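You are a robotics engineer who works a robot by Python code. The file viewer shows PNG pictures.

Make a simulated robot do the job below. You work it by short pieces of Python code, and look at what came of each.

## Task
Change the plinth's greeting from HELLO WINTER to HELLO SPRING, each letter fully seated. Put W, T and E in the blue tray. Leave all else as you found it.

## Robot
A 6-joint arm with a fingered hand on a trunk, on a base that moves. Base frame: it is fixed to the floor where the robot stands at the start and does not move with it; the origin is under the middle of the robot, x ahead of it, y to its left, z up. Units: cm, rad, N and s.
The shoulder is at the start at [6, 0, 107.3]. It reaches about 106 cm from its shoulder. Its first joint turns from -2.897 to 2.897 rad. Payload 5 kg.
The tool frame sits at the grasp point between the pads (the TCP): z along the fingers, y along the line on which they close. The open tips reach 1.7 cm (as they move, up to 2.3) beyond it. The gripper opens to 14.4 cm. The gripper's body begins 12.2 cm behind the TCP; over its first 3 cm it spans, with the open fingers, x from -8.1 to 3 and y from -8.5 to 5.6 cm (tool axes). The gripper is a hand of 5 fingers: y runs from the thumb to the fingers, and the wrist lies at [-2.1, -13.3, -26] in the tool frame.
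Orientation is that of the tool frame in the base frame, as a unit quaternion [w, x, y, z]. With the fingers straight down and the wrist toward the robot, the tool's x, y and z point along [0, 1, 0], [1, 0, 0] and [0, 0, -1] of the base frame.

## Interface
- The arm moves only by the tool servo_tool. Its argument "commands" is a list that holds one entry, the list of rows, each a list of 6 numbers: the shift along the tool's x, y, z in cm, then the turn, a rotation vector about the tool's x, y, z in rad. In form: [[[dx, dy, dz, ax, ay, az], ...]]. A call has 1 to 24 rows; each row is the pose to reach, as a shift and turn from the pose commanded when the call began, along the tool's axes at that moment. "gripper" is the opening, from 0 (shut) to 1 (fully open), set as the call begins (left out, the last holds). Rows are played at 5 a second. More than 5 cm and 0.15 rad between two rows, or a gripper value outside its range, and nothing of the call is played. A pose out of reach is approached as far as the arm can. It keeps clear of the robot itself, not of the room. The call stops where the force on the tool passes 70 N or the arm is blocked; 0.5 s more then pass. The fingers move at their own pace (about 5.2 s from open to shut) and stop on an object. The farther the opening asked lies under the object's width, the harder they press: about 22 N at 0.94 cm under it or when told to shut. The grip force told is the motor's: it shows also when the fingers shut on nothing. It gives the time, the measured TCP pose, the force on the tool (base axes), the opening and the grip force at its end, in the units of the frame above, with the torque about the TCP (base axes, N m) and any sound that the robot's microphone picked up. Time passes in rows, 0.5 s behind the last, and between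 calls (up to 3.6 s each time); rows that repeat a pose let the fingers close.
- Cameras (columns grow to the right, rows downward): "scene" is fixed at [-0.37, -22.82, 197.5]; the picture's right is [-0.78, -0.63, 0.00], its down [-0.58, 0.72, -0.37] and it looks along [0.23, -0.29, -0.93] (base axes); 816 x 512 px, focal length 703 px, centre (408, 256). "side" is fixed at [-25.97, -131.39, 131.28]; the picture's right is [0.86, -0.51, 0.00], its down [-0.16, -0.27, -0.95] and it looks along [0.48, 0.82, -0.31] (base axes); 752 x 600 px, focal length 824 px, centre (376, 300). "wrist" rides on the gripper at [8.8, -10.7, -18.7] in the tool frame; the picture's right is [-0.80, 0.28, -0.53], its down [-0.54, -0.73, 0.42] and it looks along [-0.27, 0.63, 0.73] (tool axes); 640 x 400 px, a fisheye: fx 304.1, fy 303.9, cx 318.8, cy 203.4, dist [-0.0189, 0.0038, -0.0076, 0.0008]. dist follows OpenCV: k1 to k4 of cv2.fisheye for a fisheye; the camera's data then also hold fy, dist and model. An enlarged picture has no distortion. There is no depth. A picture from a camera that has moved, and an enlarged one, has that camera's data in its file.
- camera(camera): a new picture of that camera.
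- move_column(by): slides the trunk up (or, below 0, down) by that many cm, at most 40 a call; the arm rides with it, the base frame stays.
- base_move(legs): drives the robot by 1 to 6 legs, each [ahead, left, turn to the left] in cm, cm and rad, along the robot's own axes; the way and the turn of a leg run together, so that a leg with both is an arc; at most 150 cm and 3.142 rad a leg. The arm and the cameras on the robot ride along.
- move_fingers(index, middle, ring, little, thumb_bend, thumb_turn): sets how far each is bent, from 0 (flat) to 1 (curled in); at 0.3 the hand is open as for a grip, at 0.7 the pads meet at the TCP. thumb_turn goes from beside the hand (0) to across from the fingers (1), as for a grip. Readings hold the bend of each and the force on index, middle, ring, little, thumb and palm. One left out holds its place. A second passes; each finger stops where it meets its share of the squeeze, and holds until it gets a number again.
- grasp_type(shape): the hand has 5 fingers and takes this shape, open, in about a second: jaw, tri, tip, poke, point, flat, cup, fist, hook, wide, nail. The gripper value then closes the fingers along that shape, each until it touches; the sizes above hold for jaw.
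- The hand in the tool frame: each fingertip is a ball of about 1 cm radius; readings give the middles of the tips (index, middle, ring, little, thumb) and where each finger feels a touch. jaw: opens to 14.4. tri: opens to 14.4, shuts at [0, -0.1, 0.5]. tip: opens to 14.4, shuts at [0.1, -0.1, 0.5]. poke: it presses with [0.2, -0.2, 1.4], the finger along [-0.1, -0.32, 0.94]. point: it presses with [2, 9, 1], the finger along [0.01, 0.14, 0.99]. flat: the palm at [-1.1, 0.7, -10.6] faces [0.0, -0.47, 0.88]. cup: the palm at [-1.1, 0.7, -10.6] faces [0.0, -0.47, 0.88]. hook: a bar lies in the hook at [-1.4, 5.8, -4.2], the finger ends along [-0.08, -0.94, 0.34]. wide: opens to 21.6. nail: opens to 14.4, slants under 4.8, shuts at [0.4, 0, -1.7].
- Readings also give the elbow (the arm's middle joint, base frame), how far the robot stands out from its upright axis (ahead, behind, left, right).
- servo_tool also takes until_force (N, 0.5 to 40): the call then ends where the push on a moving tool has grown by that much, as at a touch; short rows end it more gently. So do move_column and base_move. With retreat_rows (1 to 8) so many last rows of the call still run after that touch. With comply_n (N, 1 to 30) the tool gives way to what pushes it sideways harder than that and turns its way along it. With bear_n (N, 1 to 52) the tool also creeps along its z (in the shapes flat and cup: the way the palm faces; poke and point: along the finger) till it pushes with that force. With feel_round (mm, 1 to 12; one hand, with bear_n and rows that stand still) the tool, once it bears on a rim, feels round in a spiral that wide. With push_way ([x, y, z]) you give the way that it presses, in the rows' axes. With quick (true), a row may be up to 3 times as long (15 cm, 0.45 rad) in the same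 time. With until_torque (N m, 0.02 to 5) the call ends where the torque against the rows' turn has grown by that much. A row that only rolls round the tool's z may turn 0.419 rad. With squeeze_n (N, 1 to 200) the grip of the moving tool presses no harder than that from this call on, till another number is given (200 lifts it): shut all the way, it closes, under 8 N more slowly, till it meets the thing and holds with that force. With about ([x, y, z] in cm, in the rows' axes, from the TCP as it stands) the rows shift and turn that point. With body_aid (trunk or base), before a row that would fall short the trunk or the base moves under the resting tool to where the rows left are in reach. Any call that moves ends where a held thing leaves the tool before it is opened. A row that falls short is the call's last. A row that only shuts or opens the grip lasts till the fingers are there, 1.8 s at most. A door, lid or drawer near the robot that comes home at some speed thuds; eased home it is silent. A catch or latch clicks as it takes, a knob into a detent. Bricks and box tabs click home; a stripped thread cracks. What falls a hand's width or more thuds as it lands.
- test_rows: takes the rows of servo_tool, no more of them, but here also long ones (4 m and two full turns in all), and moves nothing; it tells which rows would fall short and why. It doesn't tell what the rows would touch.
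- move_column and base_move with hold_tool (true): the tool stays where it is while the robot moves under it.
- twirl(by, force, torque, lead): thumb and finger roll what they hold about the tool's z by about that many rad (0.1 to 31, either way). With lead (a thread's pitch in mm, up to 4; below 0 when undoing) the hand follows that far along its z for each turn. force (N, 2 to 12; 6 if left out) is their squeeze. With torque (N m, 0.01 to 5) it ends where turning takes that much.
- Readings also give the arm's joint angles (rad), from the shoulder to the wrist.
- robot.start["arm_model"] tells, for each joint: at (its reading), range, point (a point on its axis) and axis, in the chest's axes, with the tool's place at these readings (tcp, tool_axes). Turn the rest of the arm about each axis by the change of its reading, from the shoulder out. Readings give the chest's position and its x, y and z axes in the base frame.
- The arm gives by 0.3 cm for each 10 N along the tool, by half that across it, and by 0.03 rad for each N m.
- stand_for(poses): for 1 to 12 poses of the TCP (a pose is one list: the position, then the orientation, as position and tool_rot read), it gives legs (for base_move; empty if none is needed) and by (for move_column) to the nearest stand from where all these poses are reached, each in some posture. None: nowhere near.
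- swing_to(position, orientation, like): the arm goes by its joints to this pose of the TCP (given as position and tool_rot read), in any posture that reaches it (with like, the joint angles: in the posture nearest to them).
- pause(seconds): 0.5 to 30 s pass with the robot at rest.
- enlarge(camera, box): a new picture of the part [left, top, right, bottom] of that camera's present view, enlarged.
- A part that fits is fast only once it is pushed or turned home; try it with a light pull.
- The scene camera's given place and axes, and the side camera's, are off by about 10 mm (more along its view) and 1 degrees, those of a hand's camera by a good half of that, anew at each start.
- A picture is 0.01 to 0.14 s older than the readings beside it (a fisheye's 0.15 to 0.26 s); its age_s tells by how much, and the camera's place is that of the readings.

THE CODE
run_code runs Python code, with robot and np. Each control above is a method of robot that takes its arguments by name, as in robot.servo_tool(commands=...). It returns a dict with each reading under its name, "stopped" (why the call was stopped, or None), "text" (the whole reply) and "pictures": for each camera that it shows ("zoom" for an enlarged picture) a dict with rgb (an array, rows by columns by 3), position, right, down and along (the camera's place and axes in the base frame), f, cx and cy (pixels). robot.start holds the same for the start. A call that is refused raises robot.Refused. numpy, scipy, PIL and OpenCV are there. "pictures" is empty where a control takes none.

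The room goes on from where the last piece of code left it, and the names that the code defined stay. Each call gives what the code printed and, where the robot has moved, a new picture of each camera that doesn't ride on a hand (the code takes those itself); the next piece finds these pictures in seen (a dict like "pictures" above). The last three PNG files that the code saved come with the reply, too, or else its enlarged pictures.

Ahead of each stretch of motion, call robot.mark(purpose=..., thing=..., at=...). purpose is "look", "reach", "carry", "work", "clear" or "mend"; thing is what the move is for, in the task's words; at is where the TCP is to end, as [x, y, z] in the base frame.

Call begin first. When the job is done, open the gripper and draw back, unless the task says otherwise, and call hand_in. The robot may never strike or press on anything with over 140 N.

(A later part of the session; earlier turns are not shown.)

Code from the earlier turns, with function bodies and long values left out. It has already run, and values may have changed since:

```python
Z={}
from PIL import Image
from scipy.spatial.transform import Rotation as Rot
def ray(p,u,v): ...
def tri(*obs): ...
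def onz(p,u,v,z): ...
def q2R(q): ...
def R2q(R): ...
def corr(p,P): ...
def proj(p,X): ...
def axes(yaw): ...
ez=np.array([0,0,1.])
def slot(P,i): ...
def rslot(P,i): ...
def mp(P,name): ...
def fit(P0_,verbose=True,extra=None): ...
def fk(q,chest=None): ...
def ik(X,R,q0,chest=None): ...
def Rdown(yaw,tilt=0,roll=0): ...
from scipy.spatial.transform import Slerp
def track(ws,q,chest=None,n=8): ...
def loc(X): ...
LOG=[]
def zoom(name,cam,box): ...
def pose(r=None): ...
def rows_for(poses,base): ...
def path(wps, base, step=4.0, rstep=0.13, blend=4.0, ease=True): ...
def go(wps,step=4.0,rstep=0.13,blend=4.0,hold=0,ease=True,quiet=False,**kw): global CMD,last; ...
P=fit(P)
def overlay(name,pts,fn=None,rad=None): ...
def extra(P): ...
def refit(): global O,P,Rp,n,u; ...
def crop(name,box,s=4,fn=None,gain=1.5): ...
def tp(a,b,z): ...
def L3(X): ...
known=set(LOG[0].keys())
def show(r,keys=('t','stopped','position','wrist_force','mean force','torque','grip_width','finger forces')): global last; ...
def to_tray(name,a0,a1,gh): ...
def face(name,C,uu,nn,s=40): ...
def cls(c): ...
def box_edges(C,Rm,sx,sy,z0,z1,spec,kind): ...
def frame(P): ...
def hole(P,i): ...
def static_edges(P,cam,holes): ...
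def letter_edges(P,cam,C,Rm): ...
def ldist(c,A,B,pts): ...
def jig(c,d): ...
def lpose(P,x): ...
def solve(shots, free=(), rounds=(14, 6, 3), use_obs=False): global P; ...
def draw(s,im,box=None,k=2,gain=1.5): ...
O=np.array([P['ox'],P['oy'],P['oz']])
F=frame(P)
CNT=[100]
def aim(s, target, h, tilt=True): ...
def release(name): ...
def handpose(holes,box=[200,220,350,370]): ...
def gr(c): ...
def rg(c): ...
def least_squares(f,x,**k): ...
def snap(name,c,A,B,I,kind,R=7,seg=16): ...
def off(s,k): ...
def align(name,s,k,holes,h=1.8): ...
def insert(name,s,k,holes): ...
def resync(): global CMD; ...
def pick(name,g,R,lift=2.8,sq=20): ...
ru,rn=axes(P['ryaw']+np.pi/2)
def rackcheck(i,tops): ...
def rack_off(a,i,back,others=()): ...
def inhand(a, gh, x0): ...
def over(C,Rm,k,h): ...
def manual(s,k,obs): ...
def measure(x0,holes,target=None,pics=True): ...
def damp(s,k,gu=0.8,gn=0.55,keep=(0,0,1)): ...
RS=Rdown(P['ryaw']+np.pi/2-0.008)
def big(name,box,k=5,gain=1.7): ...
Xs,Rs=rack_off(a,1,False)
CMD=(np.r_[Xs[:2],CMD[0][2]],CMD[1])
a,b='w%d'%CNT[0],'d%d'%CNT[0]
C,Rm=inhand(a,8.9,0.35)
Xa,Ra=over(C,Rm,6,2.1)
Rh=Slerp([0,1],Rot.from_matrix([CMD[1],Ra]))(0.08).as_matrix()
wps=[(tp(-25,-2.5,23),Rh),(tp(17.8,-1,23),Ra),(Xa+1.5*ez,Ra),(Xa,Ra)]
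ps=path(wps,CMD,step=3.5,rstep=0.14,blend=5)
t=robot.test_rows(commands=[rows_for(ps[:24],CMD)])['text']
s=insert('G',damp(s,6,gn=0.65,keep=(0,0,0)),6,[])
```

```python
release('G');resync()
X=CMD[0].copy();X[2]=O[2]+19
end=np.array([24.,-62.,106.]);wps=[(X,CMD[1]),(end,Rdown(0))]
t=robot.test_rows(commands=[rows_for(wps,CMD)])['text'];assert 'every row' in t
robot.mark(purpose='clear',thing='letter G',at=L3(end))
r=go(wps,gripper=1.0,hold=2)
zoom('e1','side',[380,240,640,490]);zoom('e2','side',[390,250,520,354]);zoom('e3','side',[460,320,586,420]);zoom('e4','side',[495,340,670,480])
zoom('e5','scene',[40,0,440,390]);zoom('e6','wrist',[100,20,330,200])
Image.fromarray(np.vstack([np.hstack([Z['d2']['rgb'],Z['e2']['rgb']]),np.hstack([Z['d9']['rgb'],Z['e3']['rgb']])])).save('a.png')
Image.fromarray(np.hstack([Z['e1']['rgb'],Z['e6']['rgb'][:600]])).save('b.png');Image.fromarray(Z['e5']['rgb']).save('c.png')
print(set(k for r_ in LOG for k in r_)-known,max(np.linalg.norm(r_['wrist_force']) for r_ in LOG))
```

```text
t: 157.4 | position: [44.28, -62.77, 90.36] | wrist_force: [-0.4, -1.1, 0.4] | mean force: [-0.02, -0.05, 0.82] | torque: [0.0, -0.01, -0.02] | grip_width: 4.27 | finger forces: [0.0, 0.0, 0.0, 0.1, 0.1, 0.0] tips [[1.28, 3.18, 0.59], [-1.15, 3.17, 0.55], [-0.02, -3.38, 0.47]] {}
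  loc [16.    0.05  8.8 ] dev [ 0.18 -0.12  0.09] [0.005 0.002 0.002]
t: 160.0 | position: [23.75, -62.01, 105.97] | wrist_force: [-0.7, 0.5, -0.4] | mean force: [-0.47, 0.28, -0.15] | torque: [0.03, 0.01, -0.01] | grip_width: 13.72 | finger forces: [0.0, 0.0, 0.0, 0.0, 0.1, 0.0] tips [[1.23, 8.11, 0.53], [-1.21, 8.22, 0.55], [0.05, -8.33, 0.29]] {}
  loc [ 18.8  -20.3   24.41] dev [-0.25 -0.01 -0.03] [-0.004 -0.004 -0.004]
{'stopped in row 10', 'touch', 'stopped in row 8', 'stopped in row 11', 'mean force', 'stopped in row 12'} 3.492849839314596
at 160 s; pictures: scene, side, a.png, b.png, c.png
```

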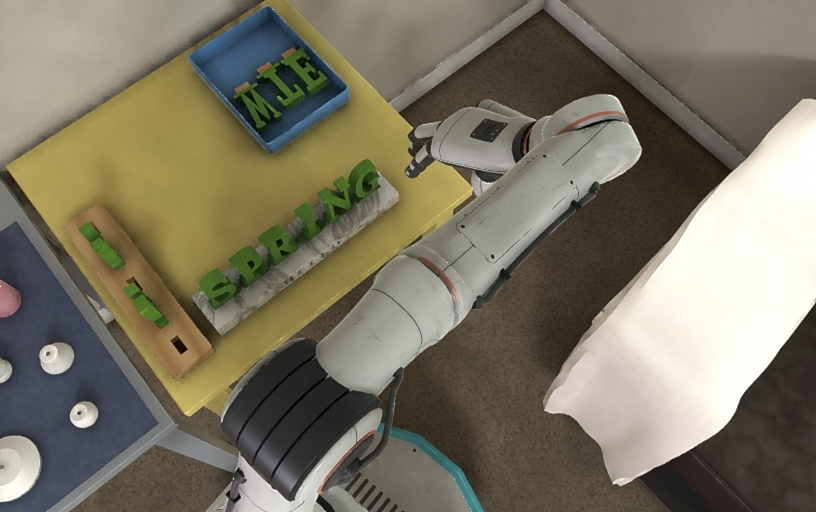

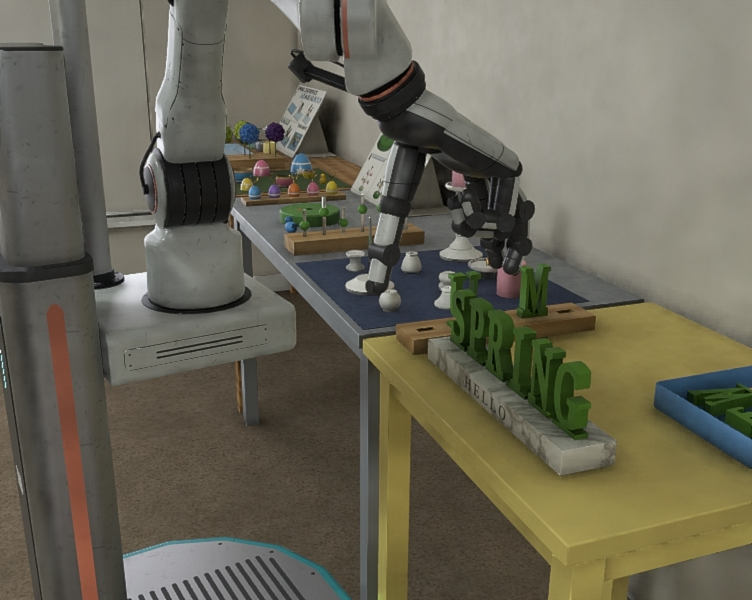

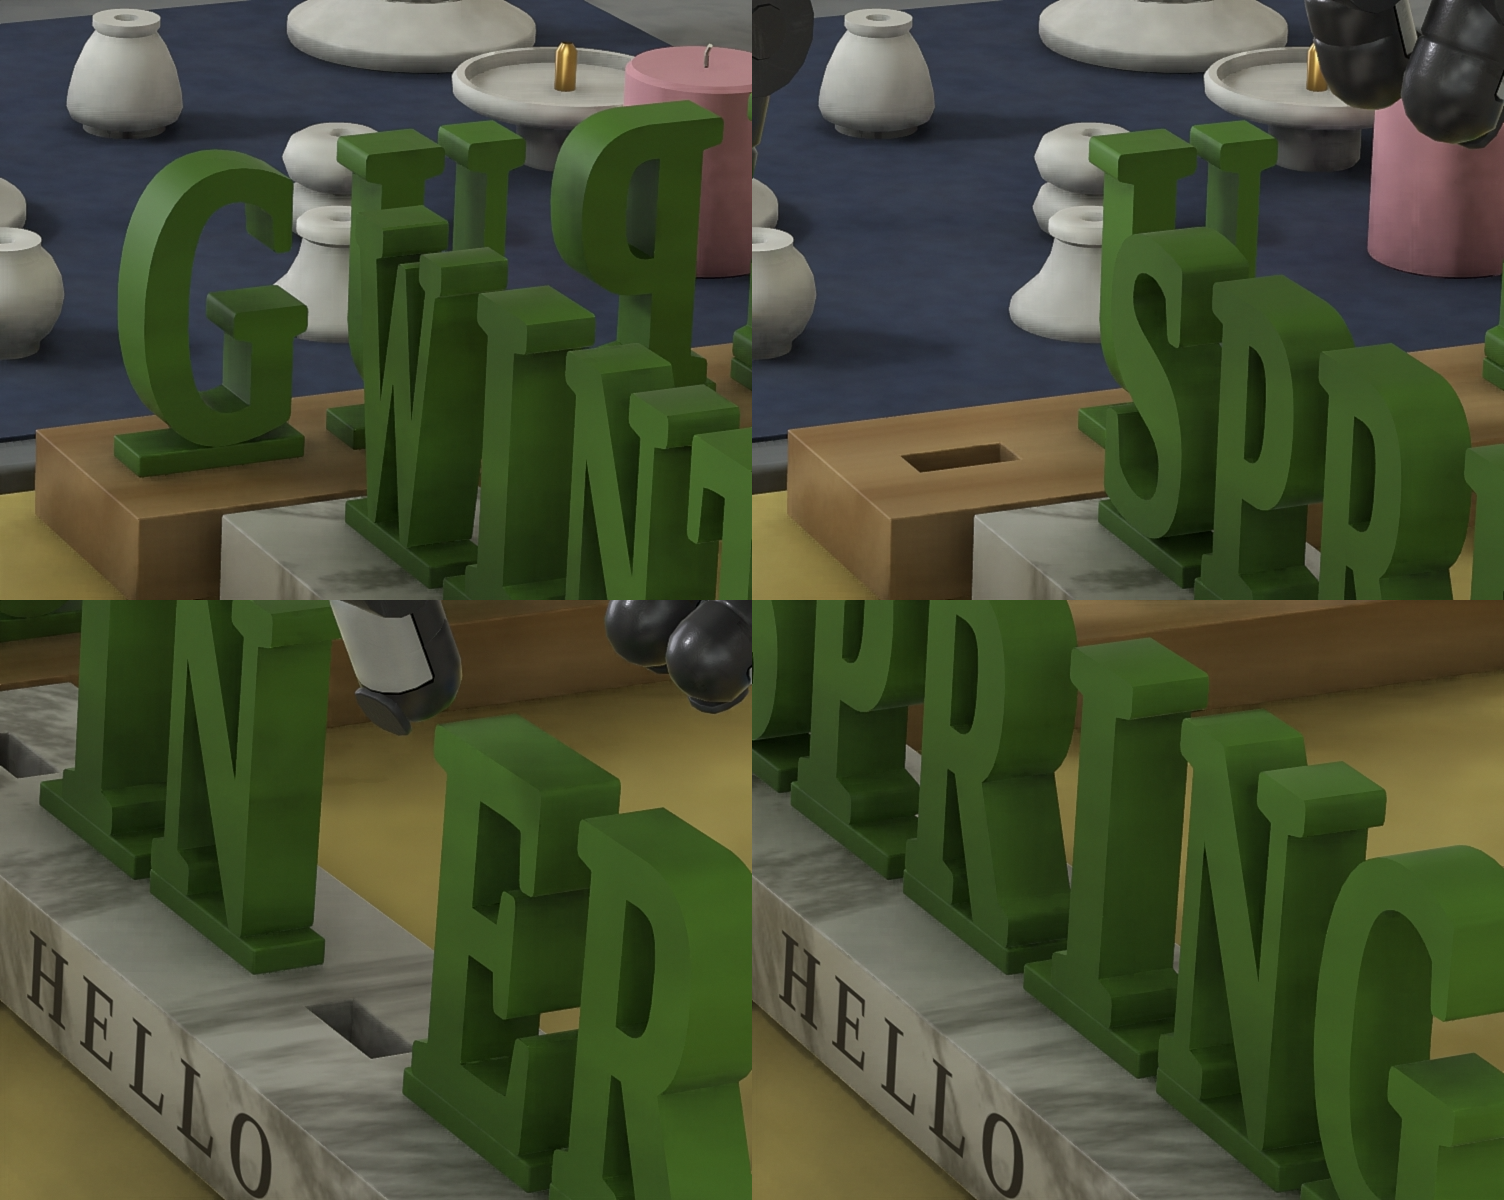

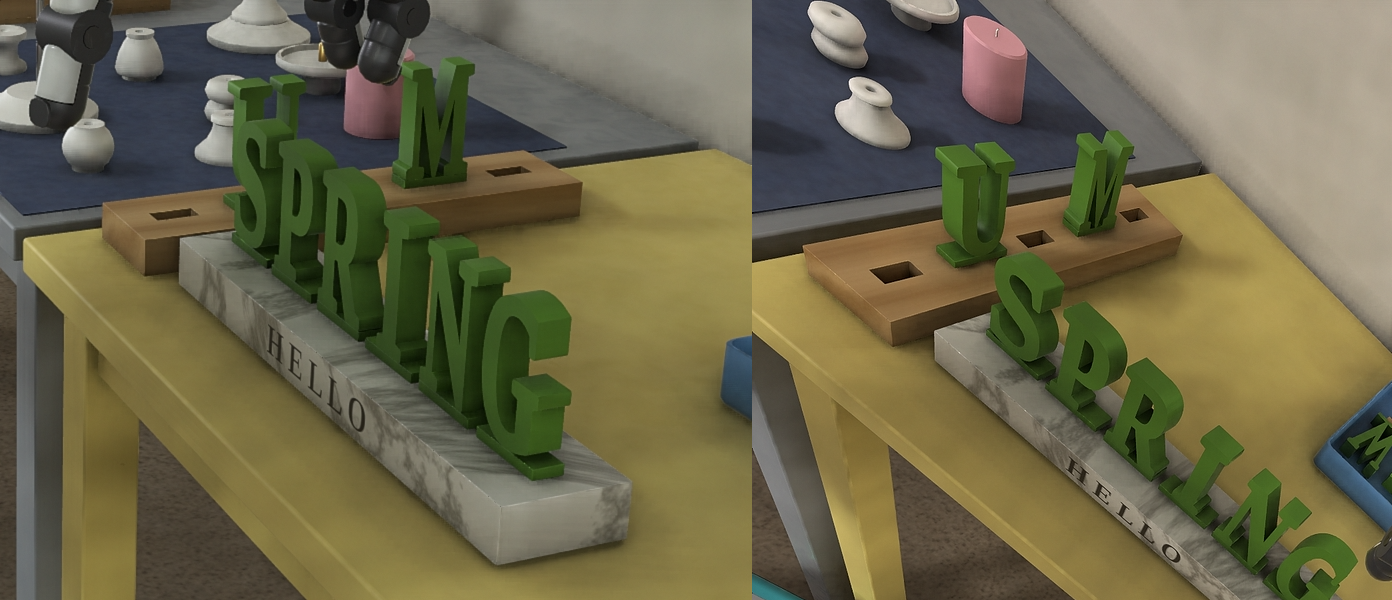

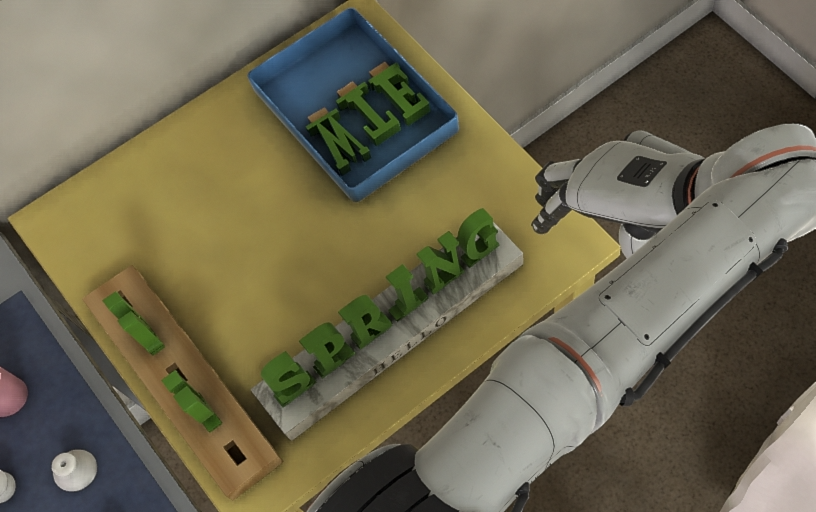

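Request:
hand_in()

```text
Handed in.
```

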